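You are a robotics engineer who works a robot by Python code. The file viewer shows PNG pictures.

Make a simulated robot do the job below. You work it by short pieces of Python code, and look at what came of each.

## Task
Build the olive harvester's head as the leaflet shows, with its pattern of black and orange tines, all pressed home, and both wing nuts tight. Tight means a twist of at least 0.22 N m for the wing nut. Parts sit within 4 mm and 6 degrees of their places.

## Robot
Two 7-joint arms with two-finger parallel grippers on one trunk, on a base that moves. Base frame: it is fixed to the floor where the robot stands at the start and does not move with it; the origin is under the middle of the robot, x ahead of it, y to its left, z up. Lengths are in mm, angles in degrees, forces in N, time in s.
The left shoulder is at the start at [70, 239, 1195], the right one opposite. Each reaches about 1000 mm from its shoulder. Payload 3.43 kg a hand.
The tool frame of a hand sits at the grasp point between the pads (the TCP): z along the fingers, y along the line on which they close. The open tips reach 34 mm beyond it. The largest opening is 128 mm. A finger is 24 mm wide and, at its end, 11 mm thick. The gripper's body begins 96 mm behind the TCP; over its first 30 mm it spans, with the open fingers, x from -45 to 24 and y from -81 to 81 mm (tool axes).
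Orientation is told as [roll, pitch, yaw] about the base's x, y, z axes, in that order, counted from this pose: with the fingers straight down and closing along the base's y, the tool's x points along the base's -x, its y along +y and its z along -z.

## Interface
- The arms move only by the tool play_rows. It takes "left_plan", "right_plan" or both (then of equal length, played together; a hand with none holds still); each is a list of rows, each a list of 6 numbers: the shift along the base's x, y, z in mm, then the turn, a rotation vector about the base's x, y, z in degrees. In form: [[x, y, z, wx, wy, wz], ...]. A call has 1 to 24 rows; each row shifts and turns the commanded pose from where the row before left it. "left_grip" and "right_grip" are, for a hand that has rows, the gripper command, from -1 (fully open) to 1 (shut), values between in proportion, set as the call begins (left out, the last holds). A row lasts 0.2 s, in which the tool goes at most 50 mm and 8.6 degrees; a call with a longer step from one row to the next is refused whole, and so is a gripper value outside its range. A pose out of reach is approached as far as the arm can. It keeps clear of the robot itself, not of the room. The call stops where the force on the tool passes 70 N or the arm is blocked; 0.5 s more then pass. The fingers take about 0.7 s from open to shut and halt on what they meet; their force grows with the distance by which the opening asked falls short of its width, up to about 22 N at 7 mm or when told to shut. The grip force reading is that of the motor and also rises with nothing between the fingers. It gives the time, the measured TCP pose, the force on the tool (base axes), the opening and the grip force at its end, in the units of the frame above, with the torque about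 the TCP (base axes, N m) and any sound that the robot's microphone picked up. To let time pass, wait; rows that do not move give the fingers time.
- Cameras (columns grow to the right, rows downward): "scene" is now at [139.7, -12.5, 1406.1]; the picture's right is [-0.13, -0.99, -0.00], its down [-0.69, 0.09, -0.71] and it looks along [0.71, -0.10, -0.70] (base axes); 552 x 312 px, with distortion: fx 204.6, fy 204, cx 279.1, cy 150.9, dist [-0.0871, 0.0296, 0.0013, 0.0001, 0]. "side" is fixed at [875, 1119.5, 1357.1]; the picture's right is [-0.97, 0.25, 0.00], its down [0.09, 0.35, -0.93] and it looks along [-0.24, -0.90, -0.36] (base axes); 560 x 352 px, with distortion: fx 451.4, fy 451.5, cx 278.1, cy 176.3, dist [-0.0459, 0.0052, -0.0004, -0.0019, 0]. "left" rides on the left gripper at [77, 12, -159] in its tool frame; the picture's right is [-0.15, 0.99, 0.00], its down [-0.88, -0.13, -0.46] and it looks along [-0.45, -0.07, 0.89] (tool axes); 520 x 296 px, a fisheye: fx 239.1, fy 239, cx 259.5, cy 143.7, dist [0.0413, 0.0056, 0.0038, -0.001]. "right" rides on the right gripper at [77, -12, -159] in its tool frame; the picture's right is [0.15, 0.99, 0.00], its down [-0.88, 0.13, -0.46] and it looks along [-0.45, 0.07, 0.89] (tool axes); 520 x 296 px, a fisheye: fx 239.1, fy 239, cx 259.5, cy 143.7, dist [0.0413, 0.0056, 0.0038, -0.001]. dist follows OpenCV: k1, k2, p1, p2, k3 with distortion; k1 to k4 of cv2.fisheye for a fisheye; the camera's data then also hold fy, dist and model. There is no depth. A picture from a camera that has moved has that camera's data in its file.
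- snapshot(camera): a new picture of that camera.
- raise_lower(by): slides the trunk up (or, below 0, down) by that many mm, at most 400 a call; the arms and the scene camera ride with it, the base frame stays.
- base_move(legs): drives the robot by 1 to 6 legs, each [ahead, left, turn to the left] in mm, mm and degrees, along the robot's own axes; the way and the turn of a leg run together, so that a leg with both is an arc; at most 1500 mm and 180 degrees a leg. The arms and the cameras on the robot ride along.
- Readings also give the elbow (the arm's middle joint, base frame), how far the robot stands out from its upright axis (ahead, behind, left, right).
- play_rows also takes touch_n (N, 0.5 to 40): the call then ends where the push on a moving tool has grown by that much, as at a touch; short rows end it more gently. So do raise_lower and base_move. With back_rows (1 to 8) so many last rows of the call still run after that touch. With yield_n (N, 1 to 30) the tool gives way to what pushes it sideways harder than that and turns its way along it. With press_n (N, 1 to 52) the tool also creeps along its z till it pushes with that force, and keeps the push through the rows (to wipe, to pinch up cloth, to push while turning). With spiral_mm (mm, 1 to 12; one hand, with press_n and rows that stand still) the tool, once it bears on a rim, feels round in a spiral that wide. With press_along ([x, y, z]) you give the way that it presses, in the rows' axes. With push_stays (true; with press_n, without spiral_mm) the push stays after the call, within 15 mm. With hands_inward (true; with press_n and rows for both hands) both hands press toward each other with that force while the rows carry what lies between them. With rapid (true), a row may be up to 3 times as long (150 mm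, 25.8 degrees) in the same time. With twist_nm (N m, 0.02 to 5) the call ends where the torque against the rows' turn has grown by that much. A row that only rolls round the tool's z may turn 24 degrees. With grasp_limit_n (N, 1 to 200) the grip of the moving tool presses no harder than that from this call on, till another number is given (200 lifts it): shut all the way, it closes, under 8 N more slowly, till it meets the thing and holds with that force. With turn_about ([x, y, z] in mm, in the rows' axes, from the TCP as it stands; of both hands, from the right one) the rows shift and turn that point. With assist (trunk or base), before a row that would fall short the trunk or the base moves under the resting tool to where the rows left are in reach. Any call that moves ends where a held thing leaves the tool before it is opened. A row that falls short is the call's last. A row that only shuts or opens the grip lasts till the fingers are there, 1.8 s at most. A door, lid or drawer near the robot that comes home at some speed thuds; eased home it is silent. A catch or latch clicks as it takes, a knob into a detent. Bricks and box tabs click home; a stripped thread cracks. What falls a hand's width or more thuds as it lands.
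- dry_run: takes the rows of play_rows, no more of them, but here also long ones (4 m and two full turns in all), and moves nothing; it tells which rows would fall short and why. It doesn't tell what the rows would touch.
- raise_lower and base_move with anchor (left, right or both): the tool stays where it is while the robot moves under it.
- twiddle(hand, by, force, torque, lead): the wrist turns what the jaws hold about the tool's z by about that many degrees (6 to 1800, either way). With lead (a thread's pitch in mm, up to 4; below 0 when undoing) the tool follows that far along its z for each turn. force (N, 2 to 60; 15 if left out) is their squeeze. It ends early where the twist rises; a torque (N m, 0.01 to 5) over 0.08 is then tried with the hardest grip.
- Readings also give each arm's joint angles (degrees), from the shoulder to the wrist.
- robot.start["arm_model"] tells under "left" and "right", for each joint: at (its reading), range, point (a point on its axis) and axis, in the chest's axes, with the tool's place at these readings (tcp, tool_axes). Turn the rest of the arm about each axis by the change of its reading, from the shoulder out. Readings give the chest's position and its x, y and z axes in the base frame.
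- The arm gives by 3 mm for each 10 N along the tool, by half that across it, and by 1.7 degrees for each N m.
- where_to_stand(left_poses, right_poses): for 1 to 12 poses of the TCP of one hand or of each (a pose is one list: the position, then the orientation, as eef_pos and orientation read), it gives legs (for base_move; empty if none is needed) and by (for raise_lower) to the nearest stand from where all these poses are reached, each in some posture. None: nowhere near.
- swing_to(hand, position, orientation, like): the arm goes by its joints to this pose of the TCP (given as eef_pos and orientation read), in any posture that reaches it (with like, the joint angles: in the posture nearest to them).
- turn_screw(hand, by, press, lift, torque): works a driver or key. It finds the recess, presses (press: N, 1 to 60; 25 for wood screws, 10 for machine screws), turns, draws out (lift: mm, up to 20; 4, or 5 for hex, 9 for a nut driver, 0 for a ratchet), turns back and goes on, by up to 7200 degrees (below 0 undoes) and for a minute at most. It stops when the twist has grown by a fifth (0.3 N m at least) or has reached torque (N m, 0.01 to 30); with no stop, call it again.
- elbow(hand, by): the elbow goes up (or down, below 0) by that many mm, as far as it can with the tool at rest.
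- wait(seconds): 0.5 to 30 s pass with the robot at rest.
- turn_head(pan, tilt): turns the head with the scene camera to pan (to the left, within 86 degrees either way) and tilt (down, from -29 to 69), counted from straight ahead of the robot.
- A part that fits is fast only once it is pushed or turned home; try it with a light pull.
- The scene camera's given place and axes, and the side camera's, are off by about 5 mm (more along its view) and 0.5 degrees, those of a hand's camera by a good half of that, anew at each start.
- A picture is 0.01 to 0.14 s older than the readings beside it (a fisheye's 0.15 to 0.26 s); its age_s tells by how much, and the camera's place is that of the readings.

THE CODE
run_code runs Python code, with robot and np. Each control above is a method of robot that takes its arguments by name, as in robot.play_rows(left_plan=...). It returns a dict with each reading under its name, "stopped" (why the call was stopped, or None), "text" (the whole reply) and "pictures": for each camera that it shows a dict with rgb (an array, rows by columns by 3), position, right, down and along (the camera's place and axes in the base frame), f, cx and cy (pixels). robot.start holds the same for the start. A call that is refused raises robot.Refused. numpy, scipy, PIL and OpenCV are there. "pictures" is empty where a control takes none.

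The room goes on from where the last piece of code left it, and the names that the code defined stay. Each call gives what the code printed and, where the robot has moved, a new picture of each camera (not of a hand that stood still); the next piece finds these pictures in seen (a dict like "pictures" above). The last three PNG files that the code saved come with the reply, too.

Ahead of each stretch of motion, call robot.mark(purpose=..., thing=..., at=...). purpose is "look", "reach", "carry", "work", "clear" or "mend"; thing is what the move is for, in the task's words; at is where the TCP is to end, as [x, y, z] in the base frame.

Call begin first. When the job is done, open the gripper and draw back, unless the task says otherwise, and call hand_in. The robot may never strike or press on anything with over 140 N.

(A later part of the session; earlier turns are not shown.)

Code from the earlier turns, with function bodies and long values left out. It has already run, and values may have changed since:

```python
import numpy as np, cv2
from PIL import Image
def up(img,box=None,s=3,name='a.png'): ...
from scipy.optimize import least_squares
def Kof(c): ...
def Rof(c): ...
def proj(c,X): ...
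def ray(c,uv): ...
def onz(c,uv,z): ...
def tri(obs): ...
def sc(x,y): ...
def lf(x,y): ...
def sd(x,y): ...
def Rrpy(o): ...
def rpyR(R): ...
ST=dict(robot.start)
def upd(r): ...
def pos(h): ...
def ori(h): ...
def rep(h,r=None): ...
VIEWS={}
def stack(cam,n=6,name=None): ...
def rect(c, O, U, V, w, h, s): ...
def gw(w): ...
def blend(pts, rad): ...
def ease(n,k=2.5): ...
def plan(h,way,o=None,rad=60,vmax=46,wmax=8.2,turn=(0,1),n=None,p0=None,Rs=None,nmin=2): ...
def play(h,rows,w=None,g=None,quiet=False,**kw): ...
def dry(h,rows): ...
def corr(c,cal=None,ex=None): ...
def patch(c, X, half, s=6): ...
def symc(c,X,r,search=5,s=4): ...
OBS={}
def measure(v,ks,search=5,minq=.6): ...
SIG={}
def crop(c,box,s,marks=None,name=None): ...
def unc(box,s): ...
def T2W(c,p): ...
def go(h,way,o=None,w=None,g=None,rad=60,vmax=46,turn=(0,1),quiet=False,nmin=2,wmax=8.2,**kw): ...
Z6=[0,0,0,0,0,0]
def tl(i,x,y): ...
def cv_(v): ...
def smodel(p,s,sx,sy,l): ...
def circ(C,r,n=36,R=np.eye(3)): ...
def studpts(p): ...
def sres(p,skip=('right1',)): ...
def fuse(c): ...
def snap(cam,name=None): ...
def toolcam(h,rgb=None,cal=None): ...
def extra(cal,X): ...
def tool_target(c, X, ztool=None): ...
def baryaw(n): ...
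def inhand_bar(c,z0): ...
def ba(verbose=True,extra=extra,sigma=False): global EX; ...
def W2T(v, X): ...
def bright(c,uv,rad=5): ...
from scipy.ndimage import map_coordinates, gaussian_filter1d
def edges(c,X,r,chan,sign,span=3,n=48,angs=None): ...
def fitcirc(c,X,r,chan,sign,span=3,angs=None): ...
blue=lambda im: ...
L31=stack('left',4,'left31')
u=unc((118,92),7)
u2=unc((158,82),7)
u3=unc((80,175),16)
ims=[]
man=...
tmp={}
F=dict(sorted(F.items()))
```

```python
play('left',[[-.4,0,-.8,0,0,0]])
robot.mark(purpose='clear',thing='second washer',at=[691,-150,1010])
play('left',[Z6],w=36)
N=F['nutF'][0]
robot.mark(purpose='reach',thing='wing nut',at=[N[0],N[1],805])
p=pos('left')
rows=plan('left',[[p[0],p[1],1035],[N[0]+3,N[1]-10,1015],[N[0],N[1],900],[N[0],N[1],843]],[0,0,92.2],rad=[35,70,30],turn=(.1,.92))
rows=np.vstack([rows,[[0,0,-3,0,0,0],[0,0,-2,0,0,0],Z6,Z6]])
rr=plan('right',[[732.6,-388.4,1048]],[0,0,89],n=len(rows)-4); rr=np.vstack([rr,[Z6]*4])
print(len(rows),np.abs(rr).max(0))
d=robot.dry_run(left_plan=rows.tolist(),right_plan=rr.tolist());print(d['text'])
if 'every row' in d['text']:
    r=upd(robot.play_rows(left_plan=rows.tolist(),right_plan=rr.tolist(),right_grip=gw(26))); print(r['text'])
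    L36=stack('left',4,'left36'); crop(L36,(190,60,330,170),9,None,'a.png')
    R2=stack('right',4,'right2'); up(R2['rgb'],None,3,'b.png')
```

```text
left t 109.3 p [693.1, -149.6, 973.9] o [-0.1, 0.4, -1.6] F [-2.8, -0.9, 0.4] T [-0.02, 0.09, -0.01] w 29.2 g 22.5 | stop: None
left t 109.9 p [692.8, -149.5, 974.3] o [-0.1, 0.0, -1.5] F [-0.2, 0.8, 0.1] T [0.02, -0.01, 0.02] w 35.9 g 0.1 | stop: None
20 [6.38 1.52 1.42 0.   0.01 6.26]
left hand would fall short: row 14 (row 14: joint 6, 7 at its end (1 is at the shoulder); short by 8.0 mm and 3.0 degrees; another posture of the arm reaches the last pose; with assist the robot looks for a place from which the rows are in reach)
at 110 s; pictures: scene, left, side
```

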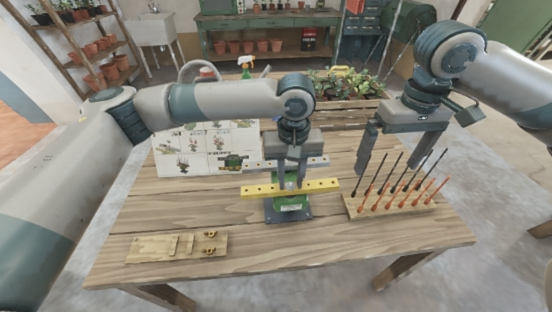

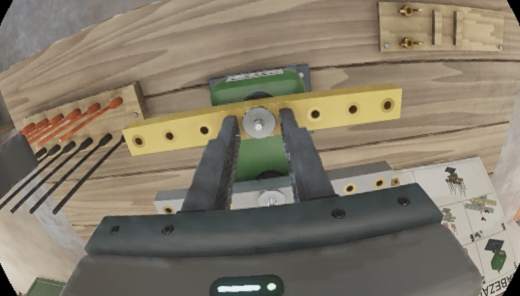

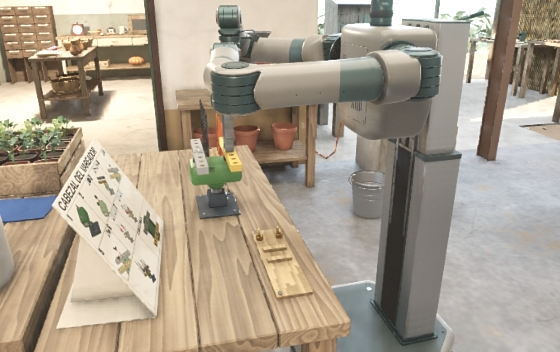

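```python
print(ST['left_joint angles'])
rows=plan('left',[[p[0],p[1],1035],[N[0]+3,N[1]-10,1015],[N[0],N[1],900],[N[0],N[1],843]],[0,0,-87.8],rad=[35,70,30],turn=(.1,.92))
rows=np.vstack([rows,[[0,0,-3,0,0,0],[0,0,-2,0,0,0],Z6,Z6]])
rr=plan('right',[[732.6,-388.4,1048]],[0,0,89],n=len(rows)-4); rr=np.vstack([rr,[Z6]*4])
d=robot.dry_run(left_plan=rows.tolist(),right_plan=rr.tolist());print(len(rows),d['text'])
if 'every row' in d['text']:
    r=upd(robot.play_rows(left_plan=rows.tolist(),right_plan=rr.tolist(),right_grip=gw(26))); print(r['text'])
    L36=stack('left',4,'left36'); crop(L36,(190,60,330,170),9,None,'a.png')
    R2=stack('right',4,'right2'); up(R2['rgb'],None,3,'b.png')
```

```text
[88.2, 6.4, -85.0, 106.4, 89.4, -95.0, 98.5]
19 every row is in reach
clock: 114.6
left_eef_pos: [656.1, 99.3, 838.0]
left_orientation: [-0.1, -0.1, -87.8]
left_contact_force: [0.7, 0.0, -0.3]
left_mean force: [-0.06, 0.13, 0.04]
left_torque: [0.01, 0.0, -0.01]
left_gripper_width: 35.9
left_grasp_force: 0.0
left_joint angles: [69.2, 42.0, -87.5, 129.5, 70.7, -90.8, -0.6]
left_elbow: [607.4, 433.7, 1083.4]
right_eef_pos: [732.0, -385.0, 1048.4]
right_orientation: [0.2, -0.1, 88.8]
right_contact_force: [0.2, -0.1, 0.0]
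right_mean force: [0.16, 0.08, 0.12]
right_torque: [-0.02, 0.02, 0.02]
right_gripper_width: 25.8
right_grasp_force: 0.0
right_joint angles: [86.3, 57.6, -70.5, 117.6, 96.0, -105.2, -28.4]
right_elbow: [539.9, -648.7, 1195.7]
left joints allow a turn about the tool's z of: [180.0, -180.0]
right joints allow a turn about the tool's z of: [200.0, -140.0]
trunk travel left (down, up): [-673.0, 267.0]
robot x, y, heading: [216.2, -69.0, -0.3]
stands out: [583.0, 299.0, 571.0, 664.0]
chest position: [218.8, -66.5, 1200.4]
chest axes: [[1.0, -0.0017, -0.0037], [0.0017, 1.0, 0.0005], [0.0037, -0.0005, 1.0]]
head pan, tilt: [-7.7, 44.1]
at 115 s; pictures: scene, right, left, side, a.png, b.png
```

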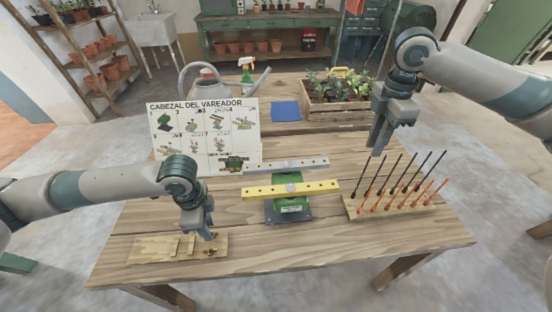

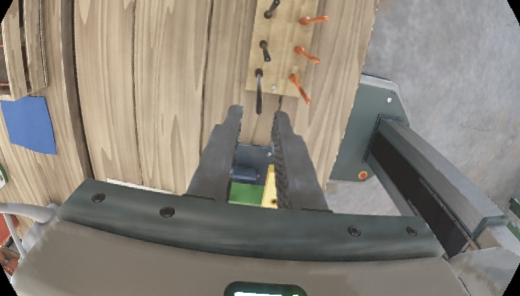

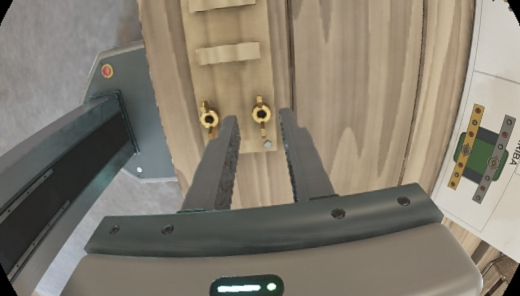

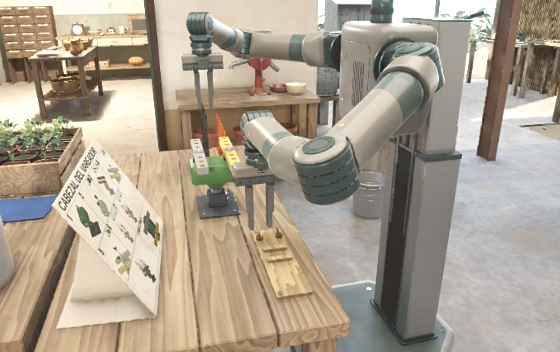

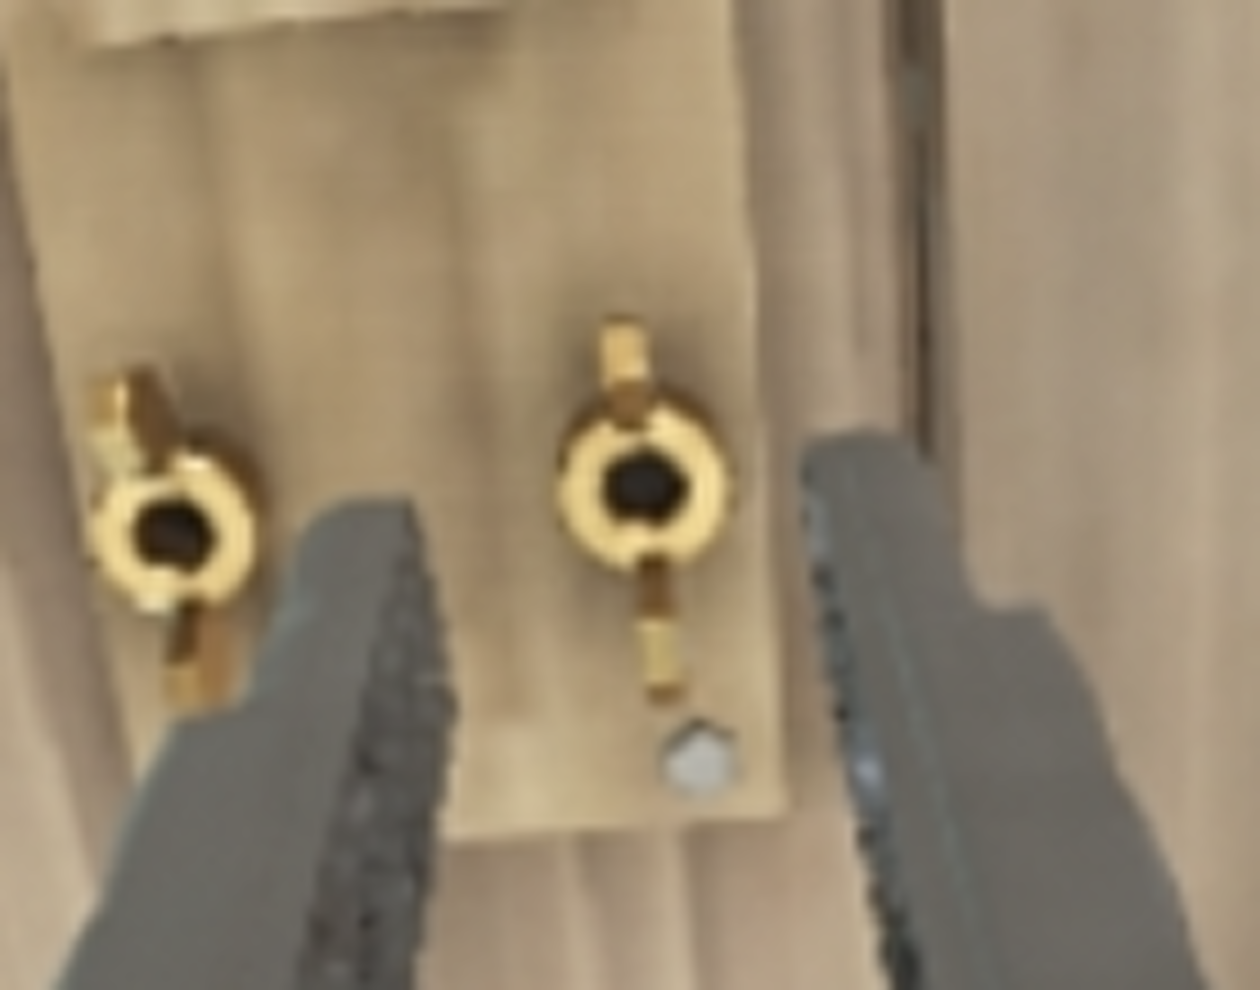

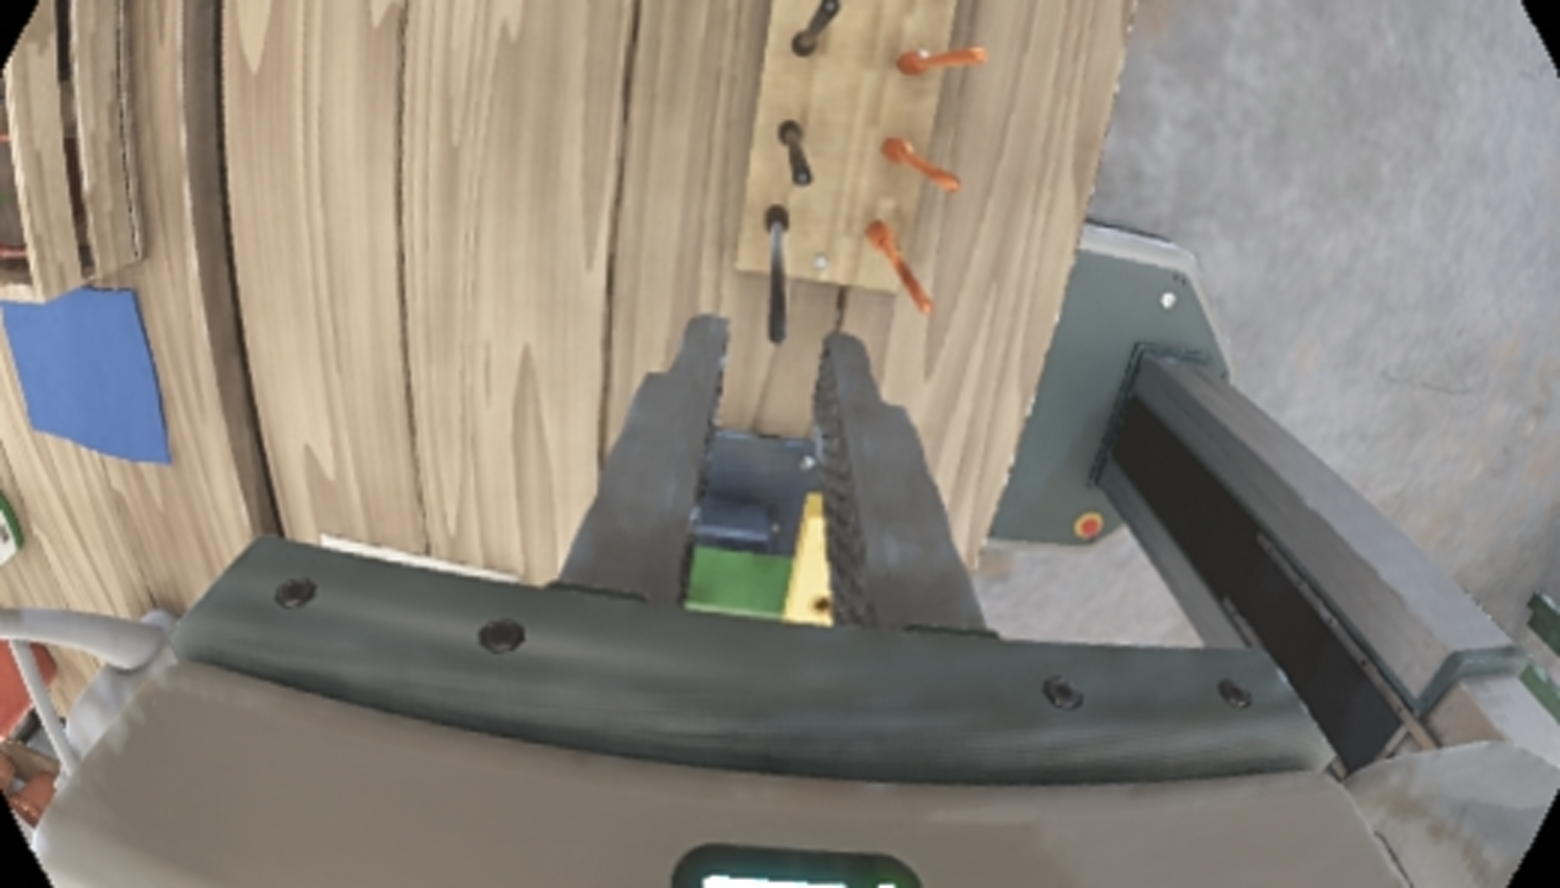

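```python
u=unc((190,60),9)
OBS[('left36','nutF')]=np.array(u(644,488));OBS[('left36','nutN')]=np.array(u(173,535));OBS[('left36','scr2')]=np.array(u(700,765))
OBS[('left26','scr2')]=np.array(unc((120,40),5)(81,598));OBS[('left31','scr2')]=np.array(unc((120,40),5)(270,567));OBS[('left31','nutN')]=np.array(unc((120,40),5)(351,308))
c=corr(L31); OBS[('left31','wash2')]=proj(c,fitcirc(c,F['wash2'][0],14.5,blue,-1)[0])[0]
for k,xy in {'B1':(778,335),'B2':(802,177),'O1':(926,306),'O2':(953,184),'O3':(979,56),'rs1':(821,262),'boltNR':(808,462),'fB1':(776,217),'fB2':(789,132),'fB3':(803,45),'fO1':(877,232),'fO2':(891,150),'fO3':(908,63)}.items():
    OBS[('right2',k)]=np.array(lf(*xy)); SIG[('right2',k)]=.4
ba(['nut','scr','B1','O1'])
c=cv_('left36'); a=onz(c,u(624,345),791.5);b=onz(c,u(661,655),791.5); wy=np.degrees(np.arctan2(*(a-b)[[1,0]]))-180; print(a,b,wy)
t=W2T('left36',F['nutF'][0])[0]; d=ori('left')@np.r_[t[:2],0]; print(t,d)
dz=805-L36['tcp'][2]; dy=wy-rpyR(L36['Rt'])[2]
play('left',[[d[0]*.6,d[1]*.6,dz*.15,0,0,dy*.5],[d[0]*.2,d[1]*.2,dz*.3,0,0,dy*.5],[0,0,dz*.3,0,0,0],[0,0,dz*.18,0,0,0],[0,0,dz*.07,0,0,0],Z6,Z6],w=30)
L37=stack('left',3,'left37'); tc=toolcam('left',L37['rgb']); zn=L37['tcp'][2]-780
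Y,uv,q=symc(tc,[0,0,zn],5.5,3); print(Y,q,L37['tcp'])
crop(L37,(220,90,300,165),13,np.vstack([proj(tc,circ([0,0,zn],8.7)),[uv]]),'a.png')
```

```text
left [-0.19 -1.61 -4.31  0.48 -0.11  0.07] +- [0.39 1.01 1.87 0.08 0.08 0.06]
right [ 1.    0.66  1.14  0.14 -0.1  -0.05] +- [0.93 1.39 2.02 0.13 0.11 0.14]
B1 [ 731.3  -386.62  993.2 ] +- [0.7  0.8  2.23]
O1 [ 671.62 -385.42  934.14] +- [0.62 0.83 2.33]
nutF [657.16  98.37 780.59] +- [0.39 0.47 2.21]
nutN [605.08  99.11 781.32] +- [0.37 0.43 2.17]
scr1 [666.27 339.39 771.85] +- [0.42 0.47 2.19]
scr2 [660.07  60.53 773.67] +- [0.44 0.63 2.28]
[657.21 118.02 791.5 ] [657.45  83.43 791.5 ] -89.61243549209001
[-0.76  2.06 57.16] [ 2.08 -0.68 -0.  ]
left t 116.1 p [656.7, 96.9, 805.1] o [-0.2, 0.0, -89.5] F [0.1, -0.8, 0.1] T [0.04, -0.03, 0.05] w 30.1 g 0.0 | stop: None
[ 0.84  1.36 24.72] 0.8976002931594849 [656.38  96.84 804.72]
at 116 s; pictures: scene, left, side, a.png
```

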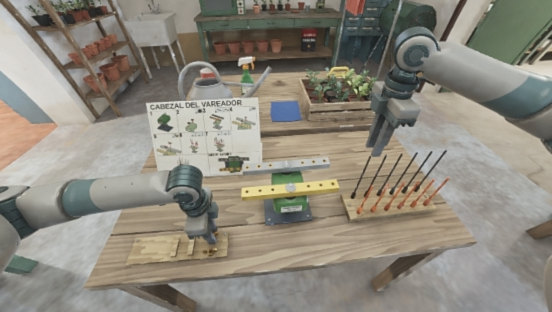

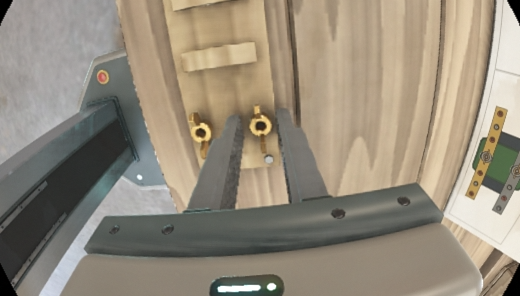

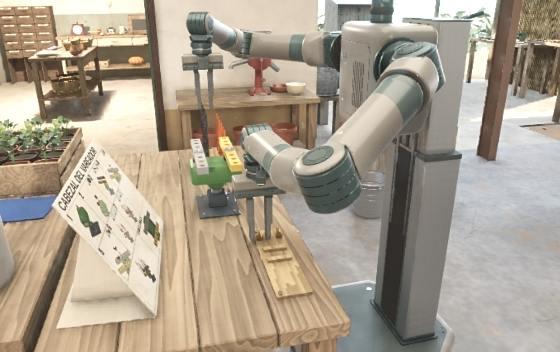

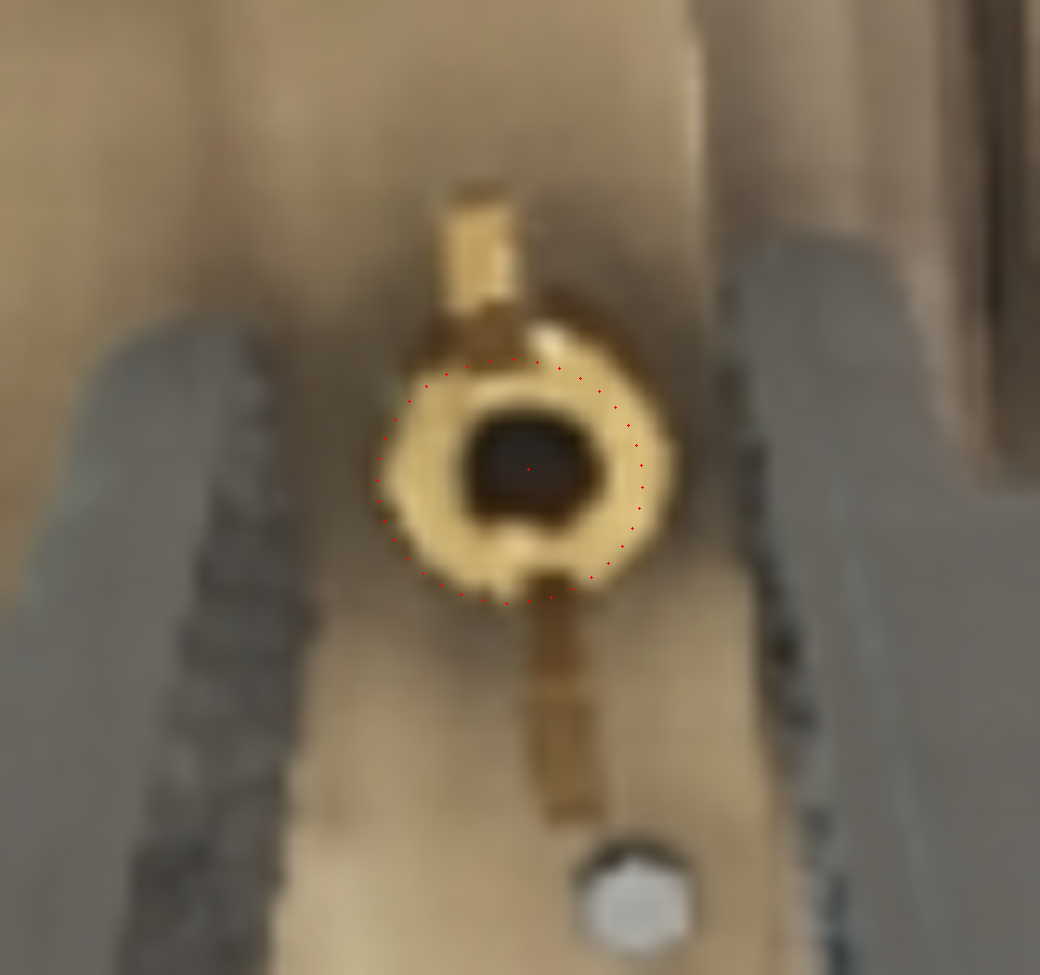

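```python
play('left',[[.9,.8,0,0,0,0]],quiet=True)
play('left',[Z6]*4,g=1)
L38=stack('left',3,'left38'); tc=toolcam('left',L38['rgb']); zn=L38['tcp'][2]-780.7
Y,uv,q=symc(tc,[0,0,zn],5.5,3); print(Y,q,L38['tcp'])
crop(L38,(220,90,300,165),13,np.vstack([proj(tc,circ([0,0,zn],9.5)),[uv]]),'a.png')
```

```text
left t 117.8 p [658.0, 97.9, 804.3] o [-0.2, 0.0, -89.5] F [-0.2, -0.1, 0.5] T [0.04, -0.01, -0.01] w 18.3 g 21.9 | stop: None
[-0.04  0.08 24.2 ] 0.8420006632804871 [657.8  98.1 804.9]
at 118 s; pictures: scene, left, side, a.png
```

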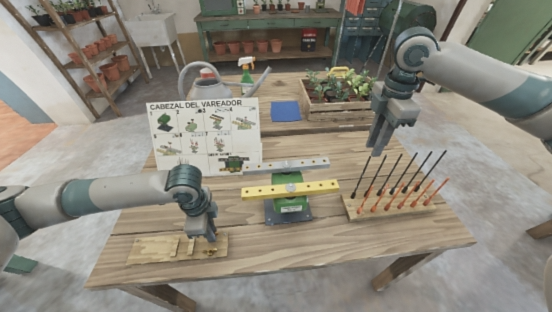

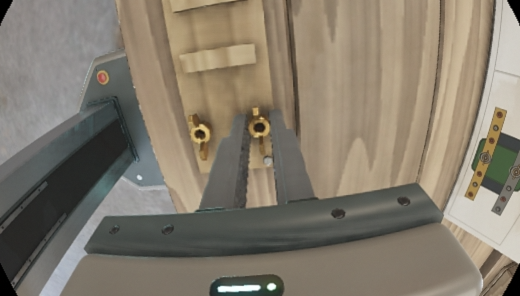

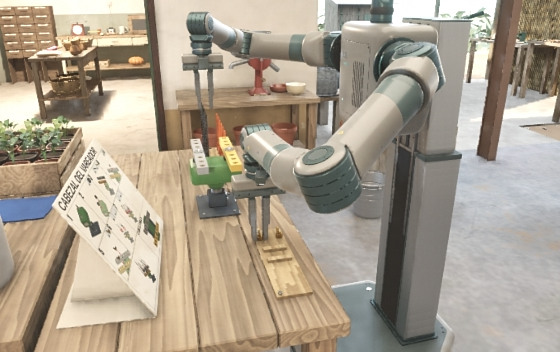

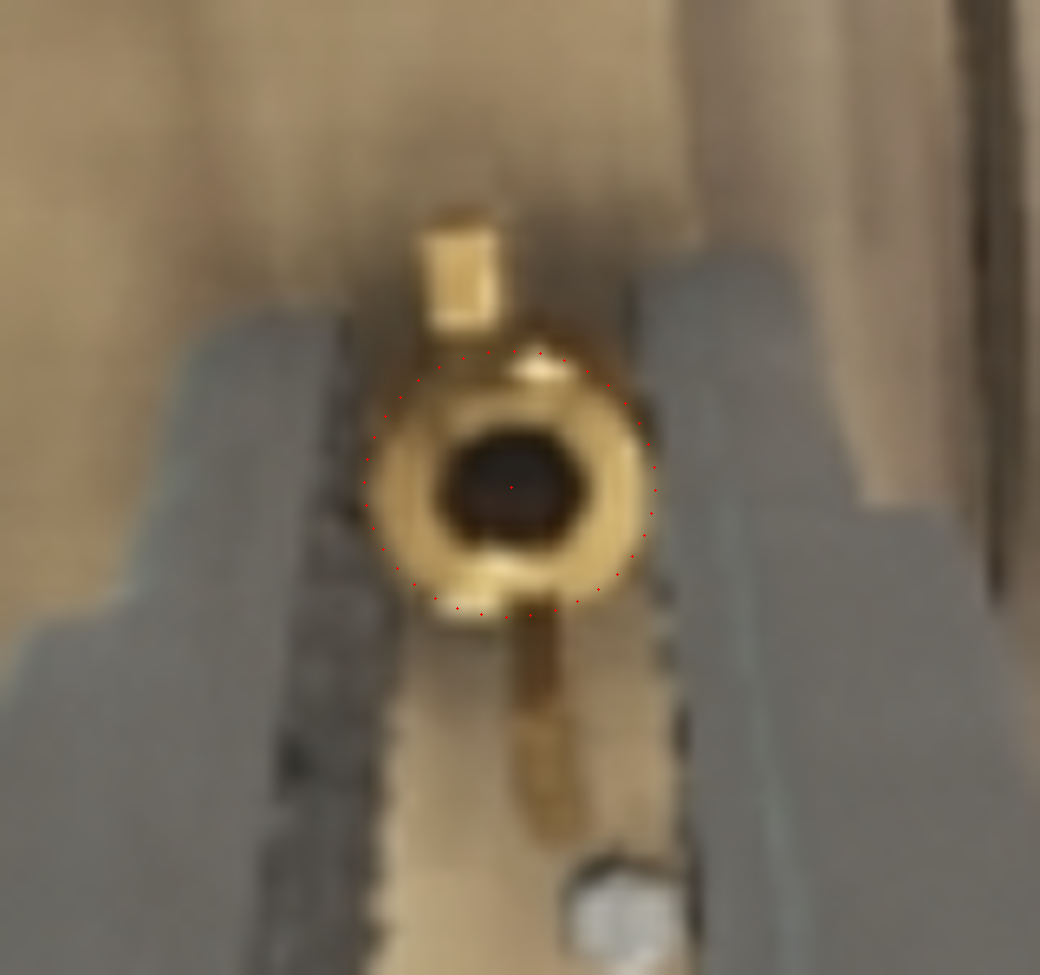

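```python
T=F['tipF'][0]
robot.mark(purpose='carry',thing='wing nut',at=[T[0],T[1],988])
rows=plan('left',[[660,98,930],[700,35,1022],[T[0],T[1],1025],[T[0],T[1],997]],[0,0,15],rad=[60,60,22],turn=(.08,.95))
rows=np.vstack([rows,[[0,0,-2.5,0,0,0],[0,0,-1.5,0,0,0],Z6,Z6]])
d=robot.dry_run(left_plan=rows.tolist());print(len(rows),d['text'])
if 'every row' in d['text']:
    r=play('left',rows); print(r['left_joint angles'])
    L39=stack('left',4,'left39'); crop(L39,(120,0,400,220),5,None,'a.png');crop(L39,(220,90,300,165),13,None,'b.png')
    measure('left39',['G0','G1','G2','G4','G5','G6','Y4','Y5','Y6','Y1','Y2'],3,.85)
    ba(['tip']); print(W2T('left39',F['tipF'][0]),L39['tcp'])
```

```text
21 every row is in reach
left t 122.3 p [781.8, -152.0, 992.9] o [0.1, 0.0, 14.9] F [-0.6, -0.5, -0.1] T [0.0, 0.02, 0.01] w 18.3 g 21.8 | stop: None
[87.7, 5.3, -83.1, 90.4, 87.6, -96.7, 99.9]
left39 G0(0.8,0.9|0.99) G1(0.8,0.7|0.98) G2(0.8,0.9|0.99) G4(0.7,0.8|0.98) G5(0.8,0.7|0.98) G6(2.6,-0.1|0.99) Y4(0.6,0.2|0.94) Y5(0.8,0.2|0.96) Y6(0.6,0.4|0.99) Y1(0.3,0.7|0.98) Y2(0.6,2.4|0.96)
left [-0.2  -1.67 -4.33  0.47 -0.12  0.08] +- [0.38 1.   1.86 0.08 0.08 0.06]
right [ 1.05  0.7   1.14  0.13 -0.1  -0.06] +- [0.93 1.38 2.02 0.13 0.11 0.14]
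tipF [ 780.78 -151.72  952.81] +- [0.3  0.41 2.16]
tipN [ 691.17 -149.75  953.54] +- [0.29 0.31 2.13]
[[-0.34  0.92 39.78]] [ 781.13 -152.37  992.98]
at 122 s; pictures: scene, left, side, a.png, b.png
```

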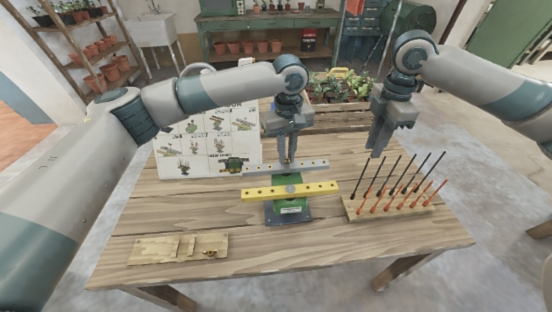

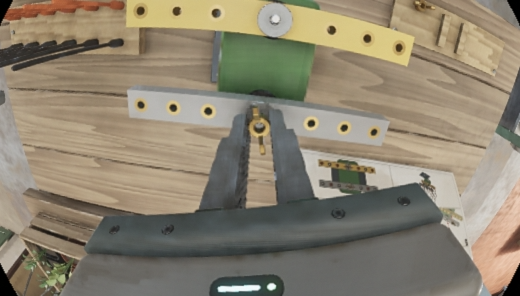

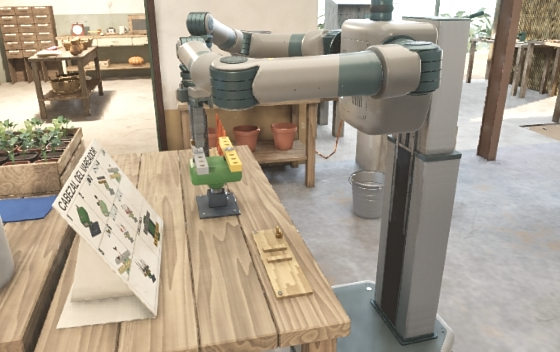

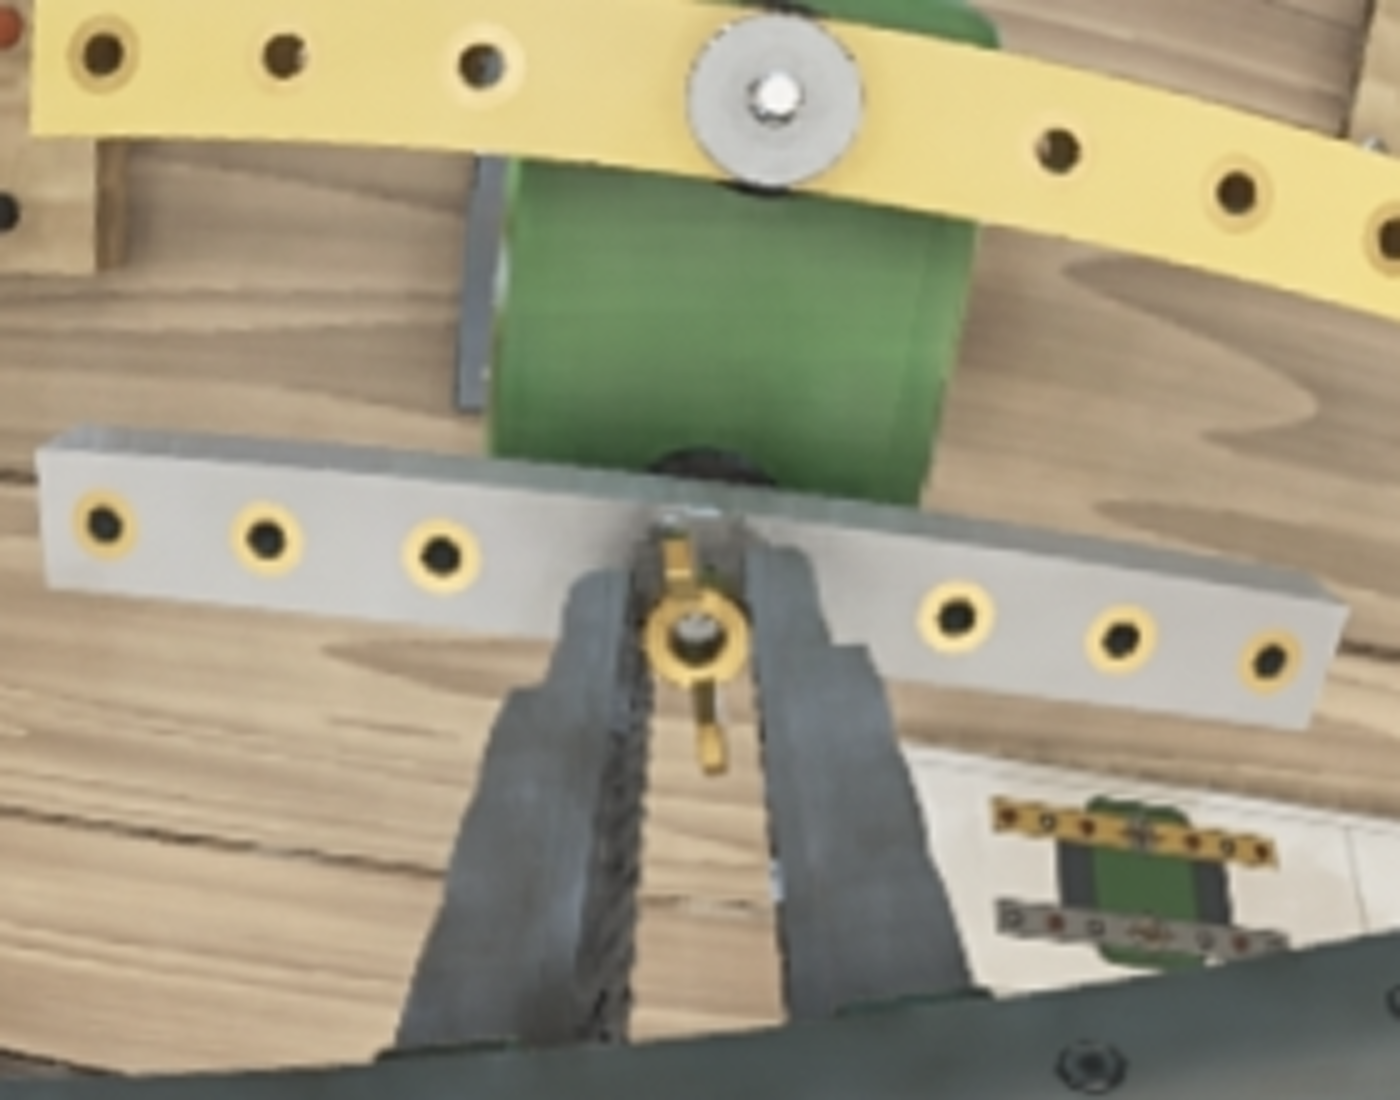

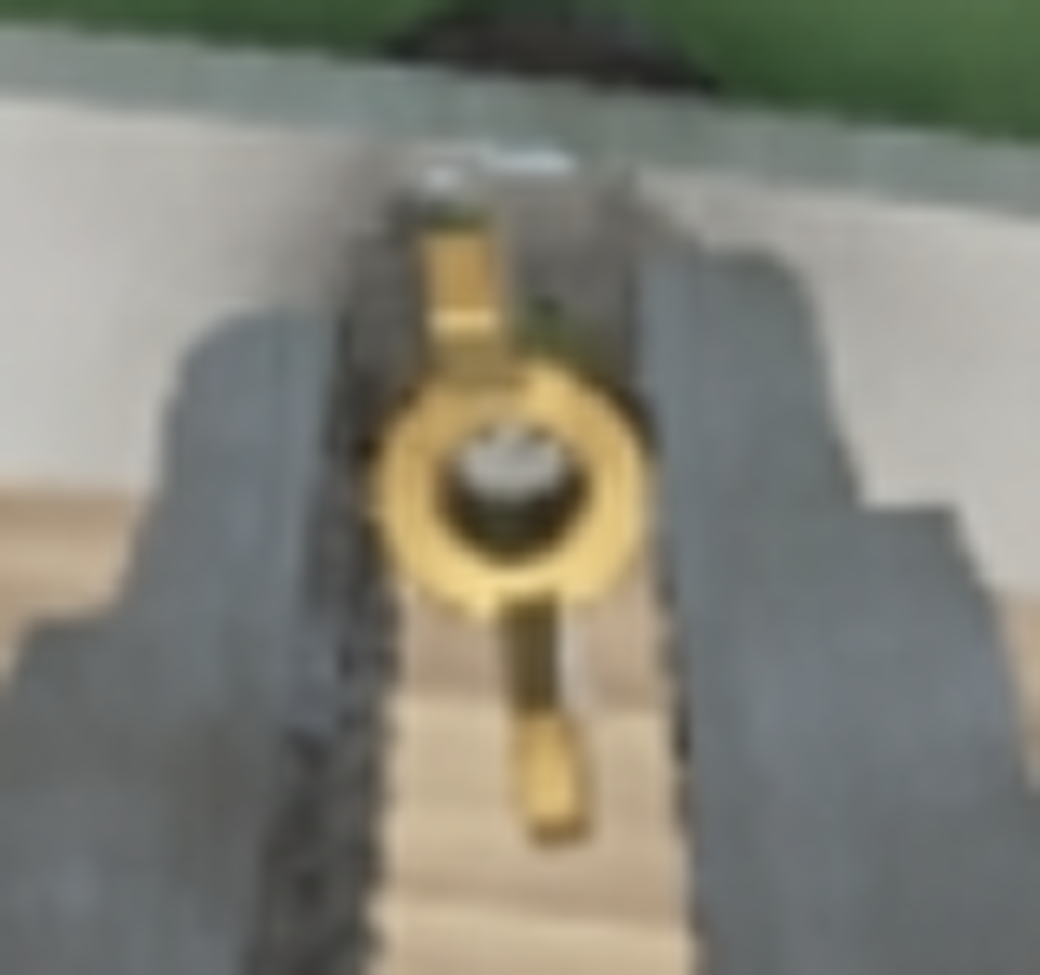

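```python
t=W2T('left39',F['tipF'][0])[0]; d=ori('left')@np.r_[t[:2]-[-.04,.08],0]; print(d)
r=play('left',[[d[0]*.7,d[1]*.7,-1,0,0,0]]+[[0,0,-1.2,0,0,0]]*10,touch_n=3)
r=upd(robot.wait(seconds=.5)); rep('left'); print(r.get('left_mean force'))
L40=stack('left',4,'left40'); crop(L40,(220,90,300,165),13,None,'b.png')
def pose_from(v,ks,search=3):
    # locate the hand from known features: returns the adjusted camera
    c=corr(VIEWS[v]); ob=[]
    for k in ks:
        Y,uv,q=symc(c,F[k][0],F[k][1],search)
        if q>.85 and np.abs(Y-F[k][0]).max()<search-.2: ob.append((F[k][0],uv))
    X=np.array([o[0] for o in ob]); UV=np.array([o[1] for o in ob])
    s=least_squares(lambda e:np.r_[((proj(corr(VIEWS[v],None,e),X)-UV)/.2).ravel(),e/([.7]*3+[.1]*3)],np.zeros(6),loss='soft_l1',f_scale=2)
    EX[v]=s.x; return len(ob),np.sqrt((s.fun[:-6]**2).mean())*.2
GK=['G0','G1','G2','G4','G5','G6'];YK=['Y0','Y1','Y2','Y4','Y5','Y6']
print(pose_from('left40',GK+YK),W2T('left40',F['tipF'][0]),L40['tcp'])
```

```text
[0.08 0.89 0.  ]
left t 124.9 p [780.5, -151.9, 982.7] o [0.1, 0.1, 14.9] F [-0.7, -1.1, 0.9] T [0.0, 0.03, -0.05] w 18.3 g 21.8 | stop: stopped in row 10 (left hand): the force on the tool changed by as much as was asked; the commanded pose now lies on the row's line, as far along as the tool got
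left t 125.4 p [780.5, -151.9, 982.7] o [0.1, 0.1, 14.9] F [-1.2, -0.3, 0.3] T [-0.06, 0.05, 0.01] w 18.3 g 22.3 | stop: None
[-0.93, -0.79, -0.32]
(12, np.float64(0.40032740315317084)) [[ 0.1   0.11 30.97]] [ 781.46 -152.22  983.84]
at 125 s; pictures: scene, left, side, b.png
```

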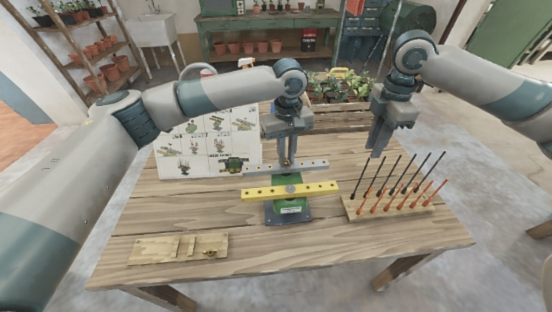

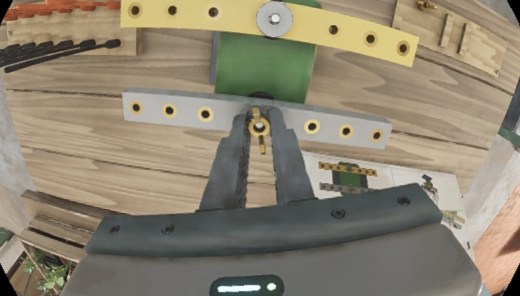

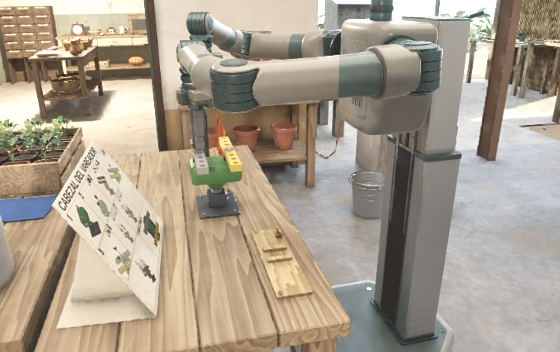

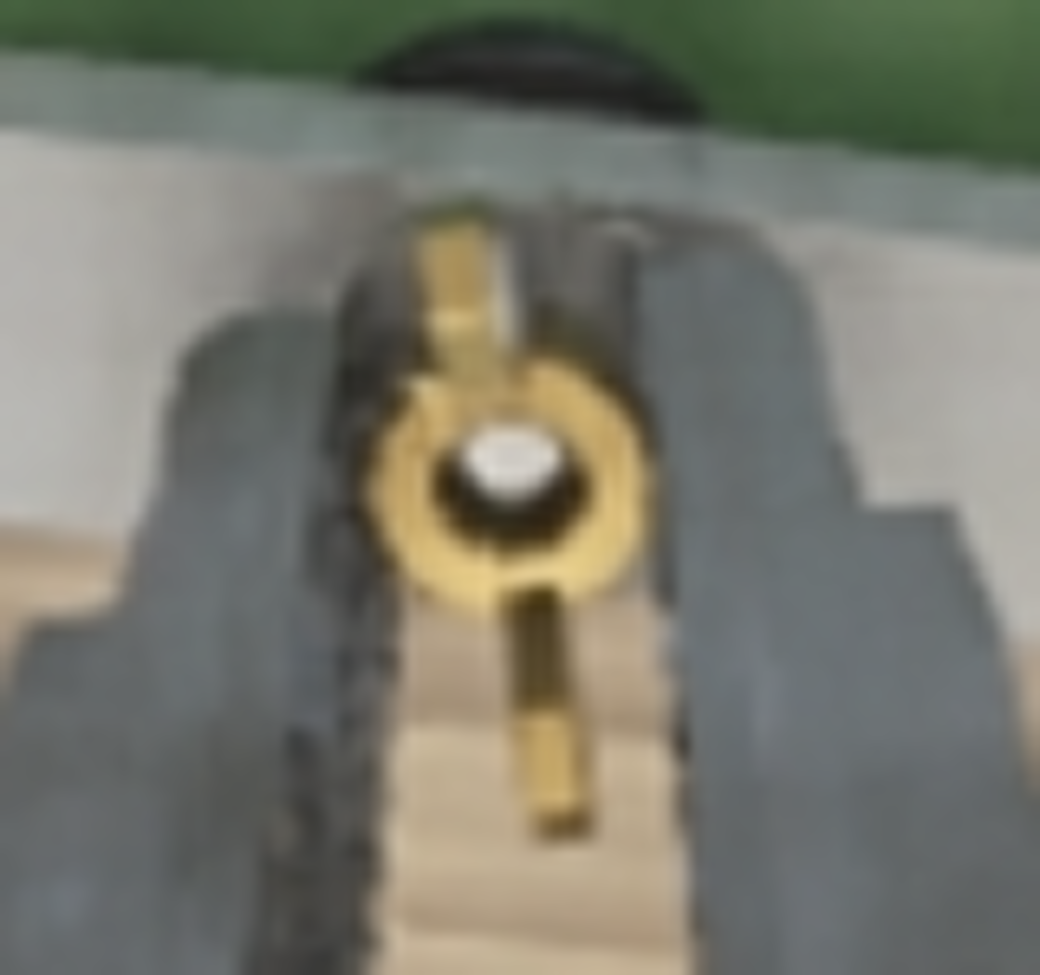

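```python
robot.mark(purpose='work',thing='wing nut',at=[780.7,-151.9,978])
def roll(total,mx=22,ramp=(.45,)):
    n=2
    while True:
        w=np.r_[ramp,np.ones(max(n-2*len(ramp),0)),ramp[::-1]]; w=w/w.sum()*total
        if np.abs(w).max()<=mx: break
        n+=1
    return [[0,0,0,0,0,float(a)] for a in w]
r=play('left',roll(-255,18),press_n=4,twist_nm=.3); print(r['text'])
L41=stack('left',3,'left41'); crop(L41,(190,70,330,180),9,None,'b.png')
```

```text
left t 129.3 p [781.2, -152.0, 982.4] o [0.2, -0.4, 120.1] F [-3.3, 0.2, 3.4] T [0.0, 0.07, 0.01] w 17.9 g 21.7 | stop: None
clock: 129.3
left_eef_pos: [781.2, -152.0, 982.4]
left_orientation: [0.2, -0.4, 120.1]
left_contact_force: [-3.3, 0.2, 3.4]
left_torque: [0.0, 0.07, 0.01]
left_gripper_width: 17.9
left_grasp_force: 21.7
left_joint angles: [87.2, 5.2, -84.0, 90.0, 87.4, -95.9, -155.3]
left_elbow: [714.7, 179.0, 1190.2]
right_eef_pos: [731.1, -386.0, 1049.4]
right_orientation: [0.2, -0.1, 88.7]
right_contact_force: [-0.6, 0.1, -0.1]
right_torque: [0.01, -0.04, -0.01]
right_gripper_width: 25.8
right_grasp_force: 0.0
right_joint angles: [84.5, 57.3, -69.0, 117.8, 95.1, -105.7, -28.2]
right_elbow: [541.5, -648.2, 1196.3]
left joints allow a turn about the tool's z of: [10.0, -330.0]
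trunk travel left (down, up): [-687.0, 253.0]
robot x, y, heading: [216.1, -69.0, -0.3]
stands out: [636.0, 299.0, 312.0, 665.0]
chest position: [218.7, -67.3, 1206.4]
chest axes: [[1.0, -0.0018, -0.0036], [0.0018, 1.0, 0.0016], [0.0036, -0.0016, 1.0]]
head pan, tilt: [-7.7, 44.1]
at 129 s; pictures: scene, left, side, b.png
```

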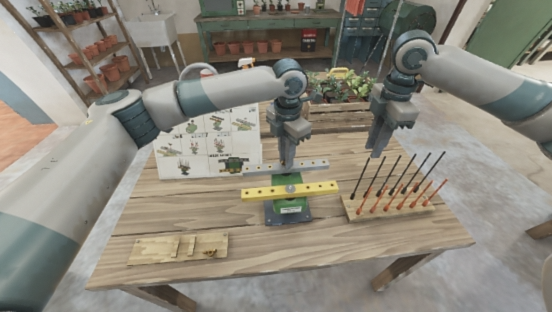

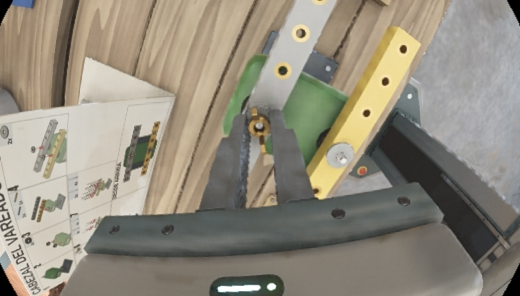

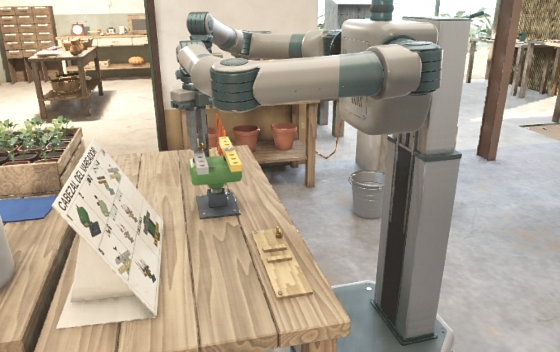

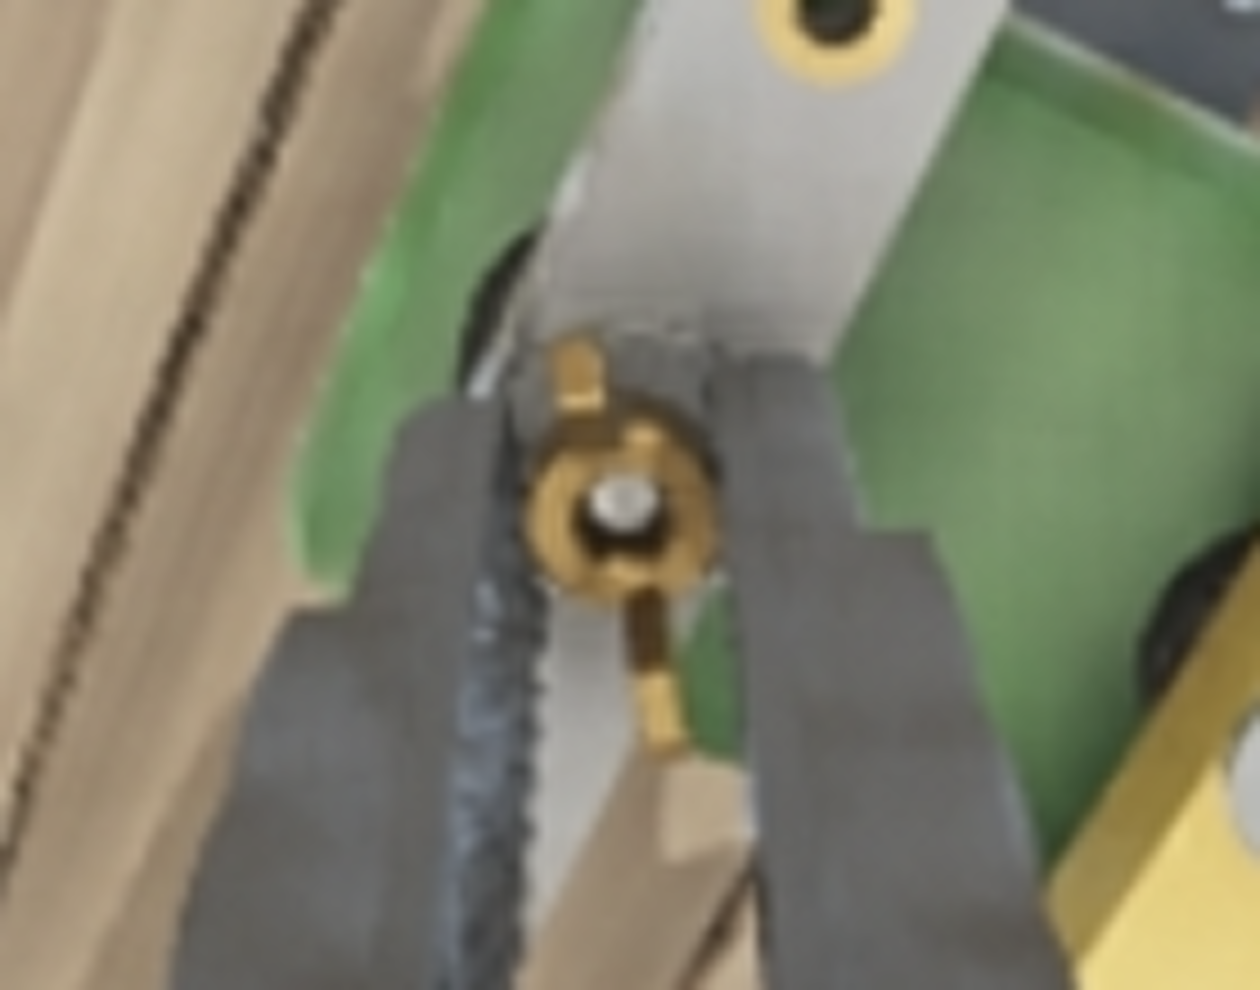

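```python
def wingang(c,zt=13.5):
    tc=toolcam('left',c['rgb']); im=c['rgb'].astype(float); gold=np.clip((im[...,0]-im[...,2])/(im[...,0]+20),0,1)
    A=np.arange(-40,40.1,.5); sc=[]
    for a in np.radians(A):
        rr=np.r_[np.arange(14.5,20.1,.5),-np.arange(14.5,20.1,.5)]; v=0
        for off,wt in((0,1),(-1,1),(1,1),(-3.6,-1.5),(3.6,-1.5)):
            uv=proj(tc,np.c_[rr*np.cos(a)-off*np.sin(a),rr*np.sin(a)+off*np.cos(a),0*rr+zt])
            v+=wt*map_coordinates(gold,[uv[:,1],uv[:,0]],order=1).mean()
        sc.append(v)
    return A[int(np.argmax(sc))],round(max(sc),2)
print([wingang(c) for c in(L38,L39,L40,L41)])
def back(ang=180,dz=1.0,kf=.12):
    f=np.array(ST['left_contact_force']); s=np.clip(f[:2]*kf,-.7,.7)
    rr=roll(ang-8,23.5,ramp=(.7,))
    return play('left',[Z6,[s[0],s[1],dz,0,0,8]]+rr,w=52)
def stroke(ang=-180,tw=.3,press=3):
    kw=dict(twist_nm=tw)
    if press: kw['press_n']=press
    return play('left',[Z6]+roll(ang,19),g=1,**kw)
r=back(183); c1=snap('left')
r=stroke(-183)
L42=stack('left',2,'left42'); print(wingang(L42),ST['left_joint angles'])
Image.fromarray(np.hstack([crop(c1,(215,85,305,175),8),crop(L42,(215,85,305,175),8)])).save('b.png')
```

```text
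[(np.float64(-1.0), np.float64(0.31)), (np.float64(-1.0), np.float64(0.65)), (np.float64(-2.5), np.float64(0.68)), (np.float64(-4.5), np.float64(0.79))]
left t 132.3 p [781.0, -152.4, 982.6] o [0.1, 0.0, -57.1] F [-0.7, 0.0, -0.9] T [-0.04, -0.03, 0.02] w 52.0 g 0.1 | stop: None
left t 136.2 p [781.3, -152.4, 981.3] o [0.3, -0.3, 120.1] F [-2.1, 0.9, 2.7] T [0.03, 0.11, 0.02] w 17.8 g 21.7 | stop: None
(np.float64(-4.5), np.float64(0.77)) [86.0, 5.0, -81.9, 89.9, 86.2, -97.9, -155.4]
at 136 s; pictures: scene, side, b.png
```

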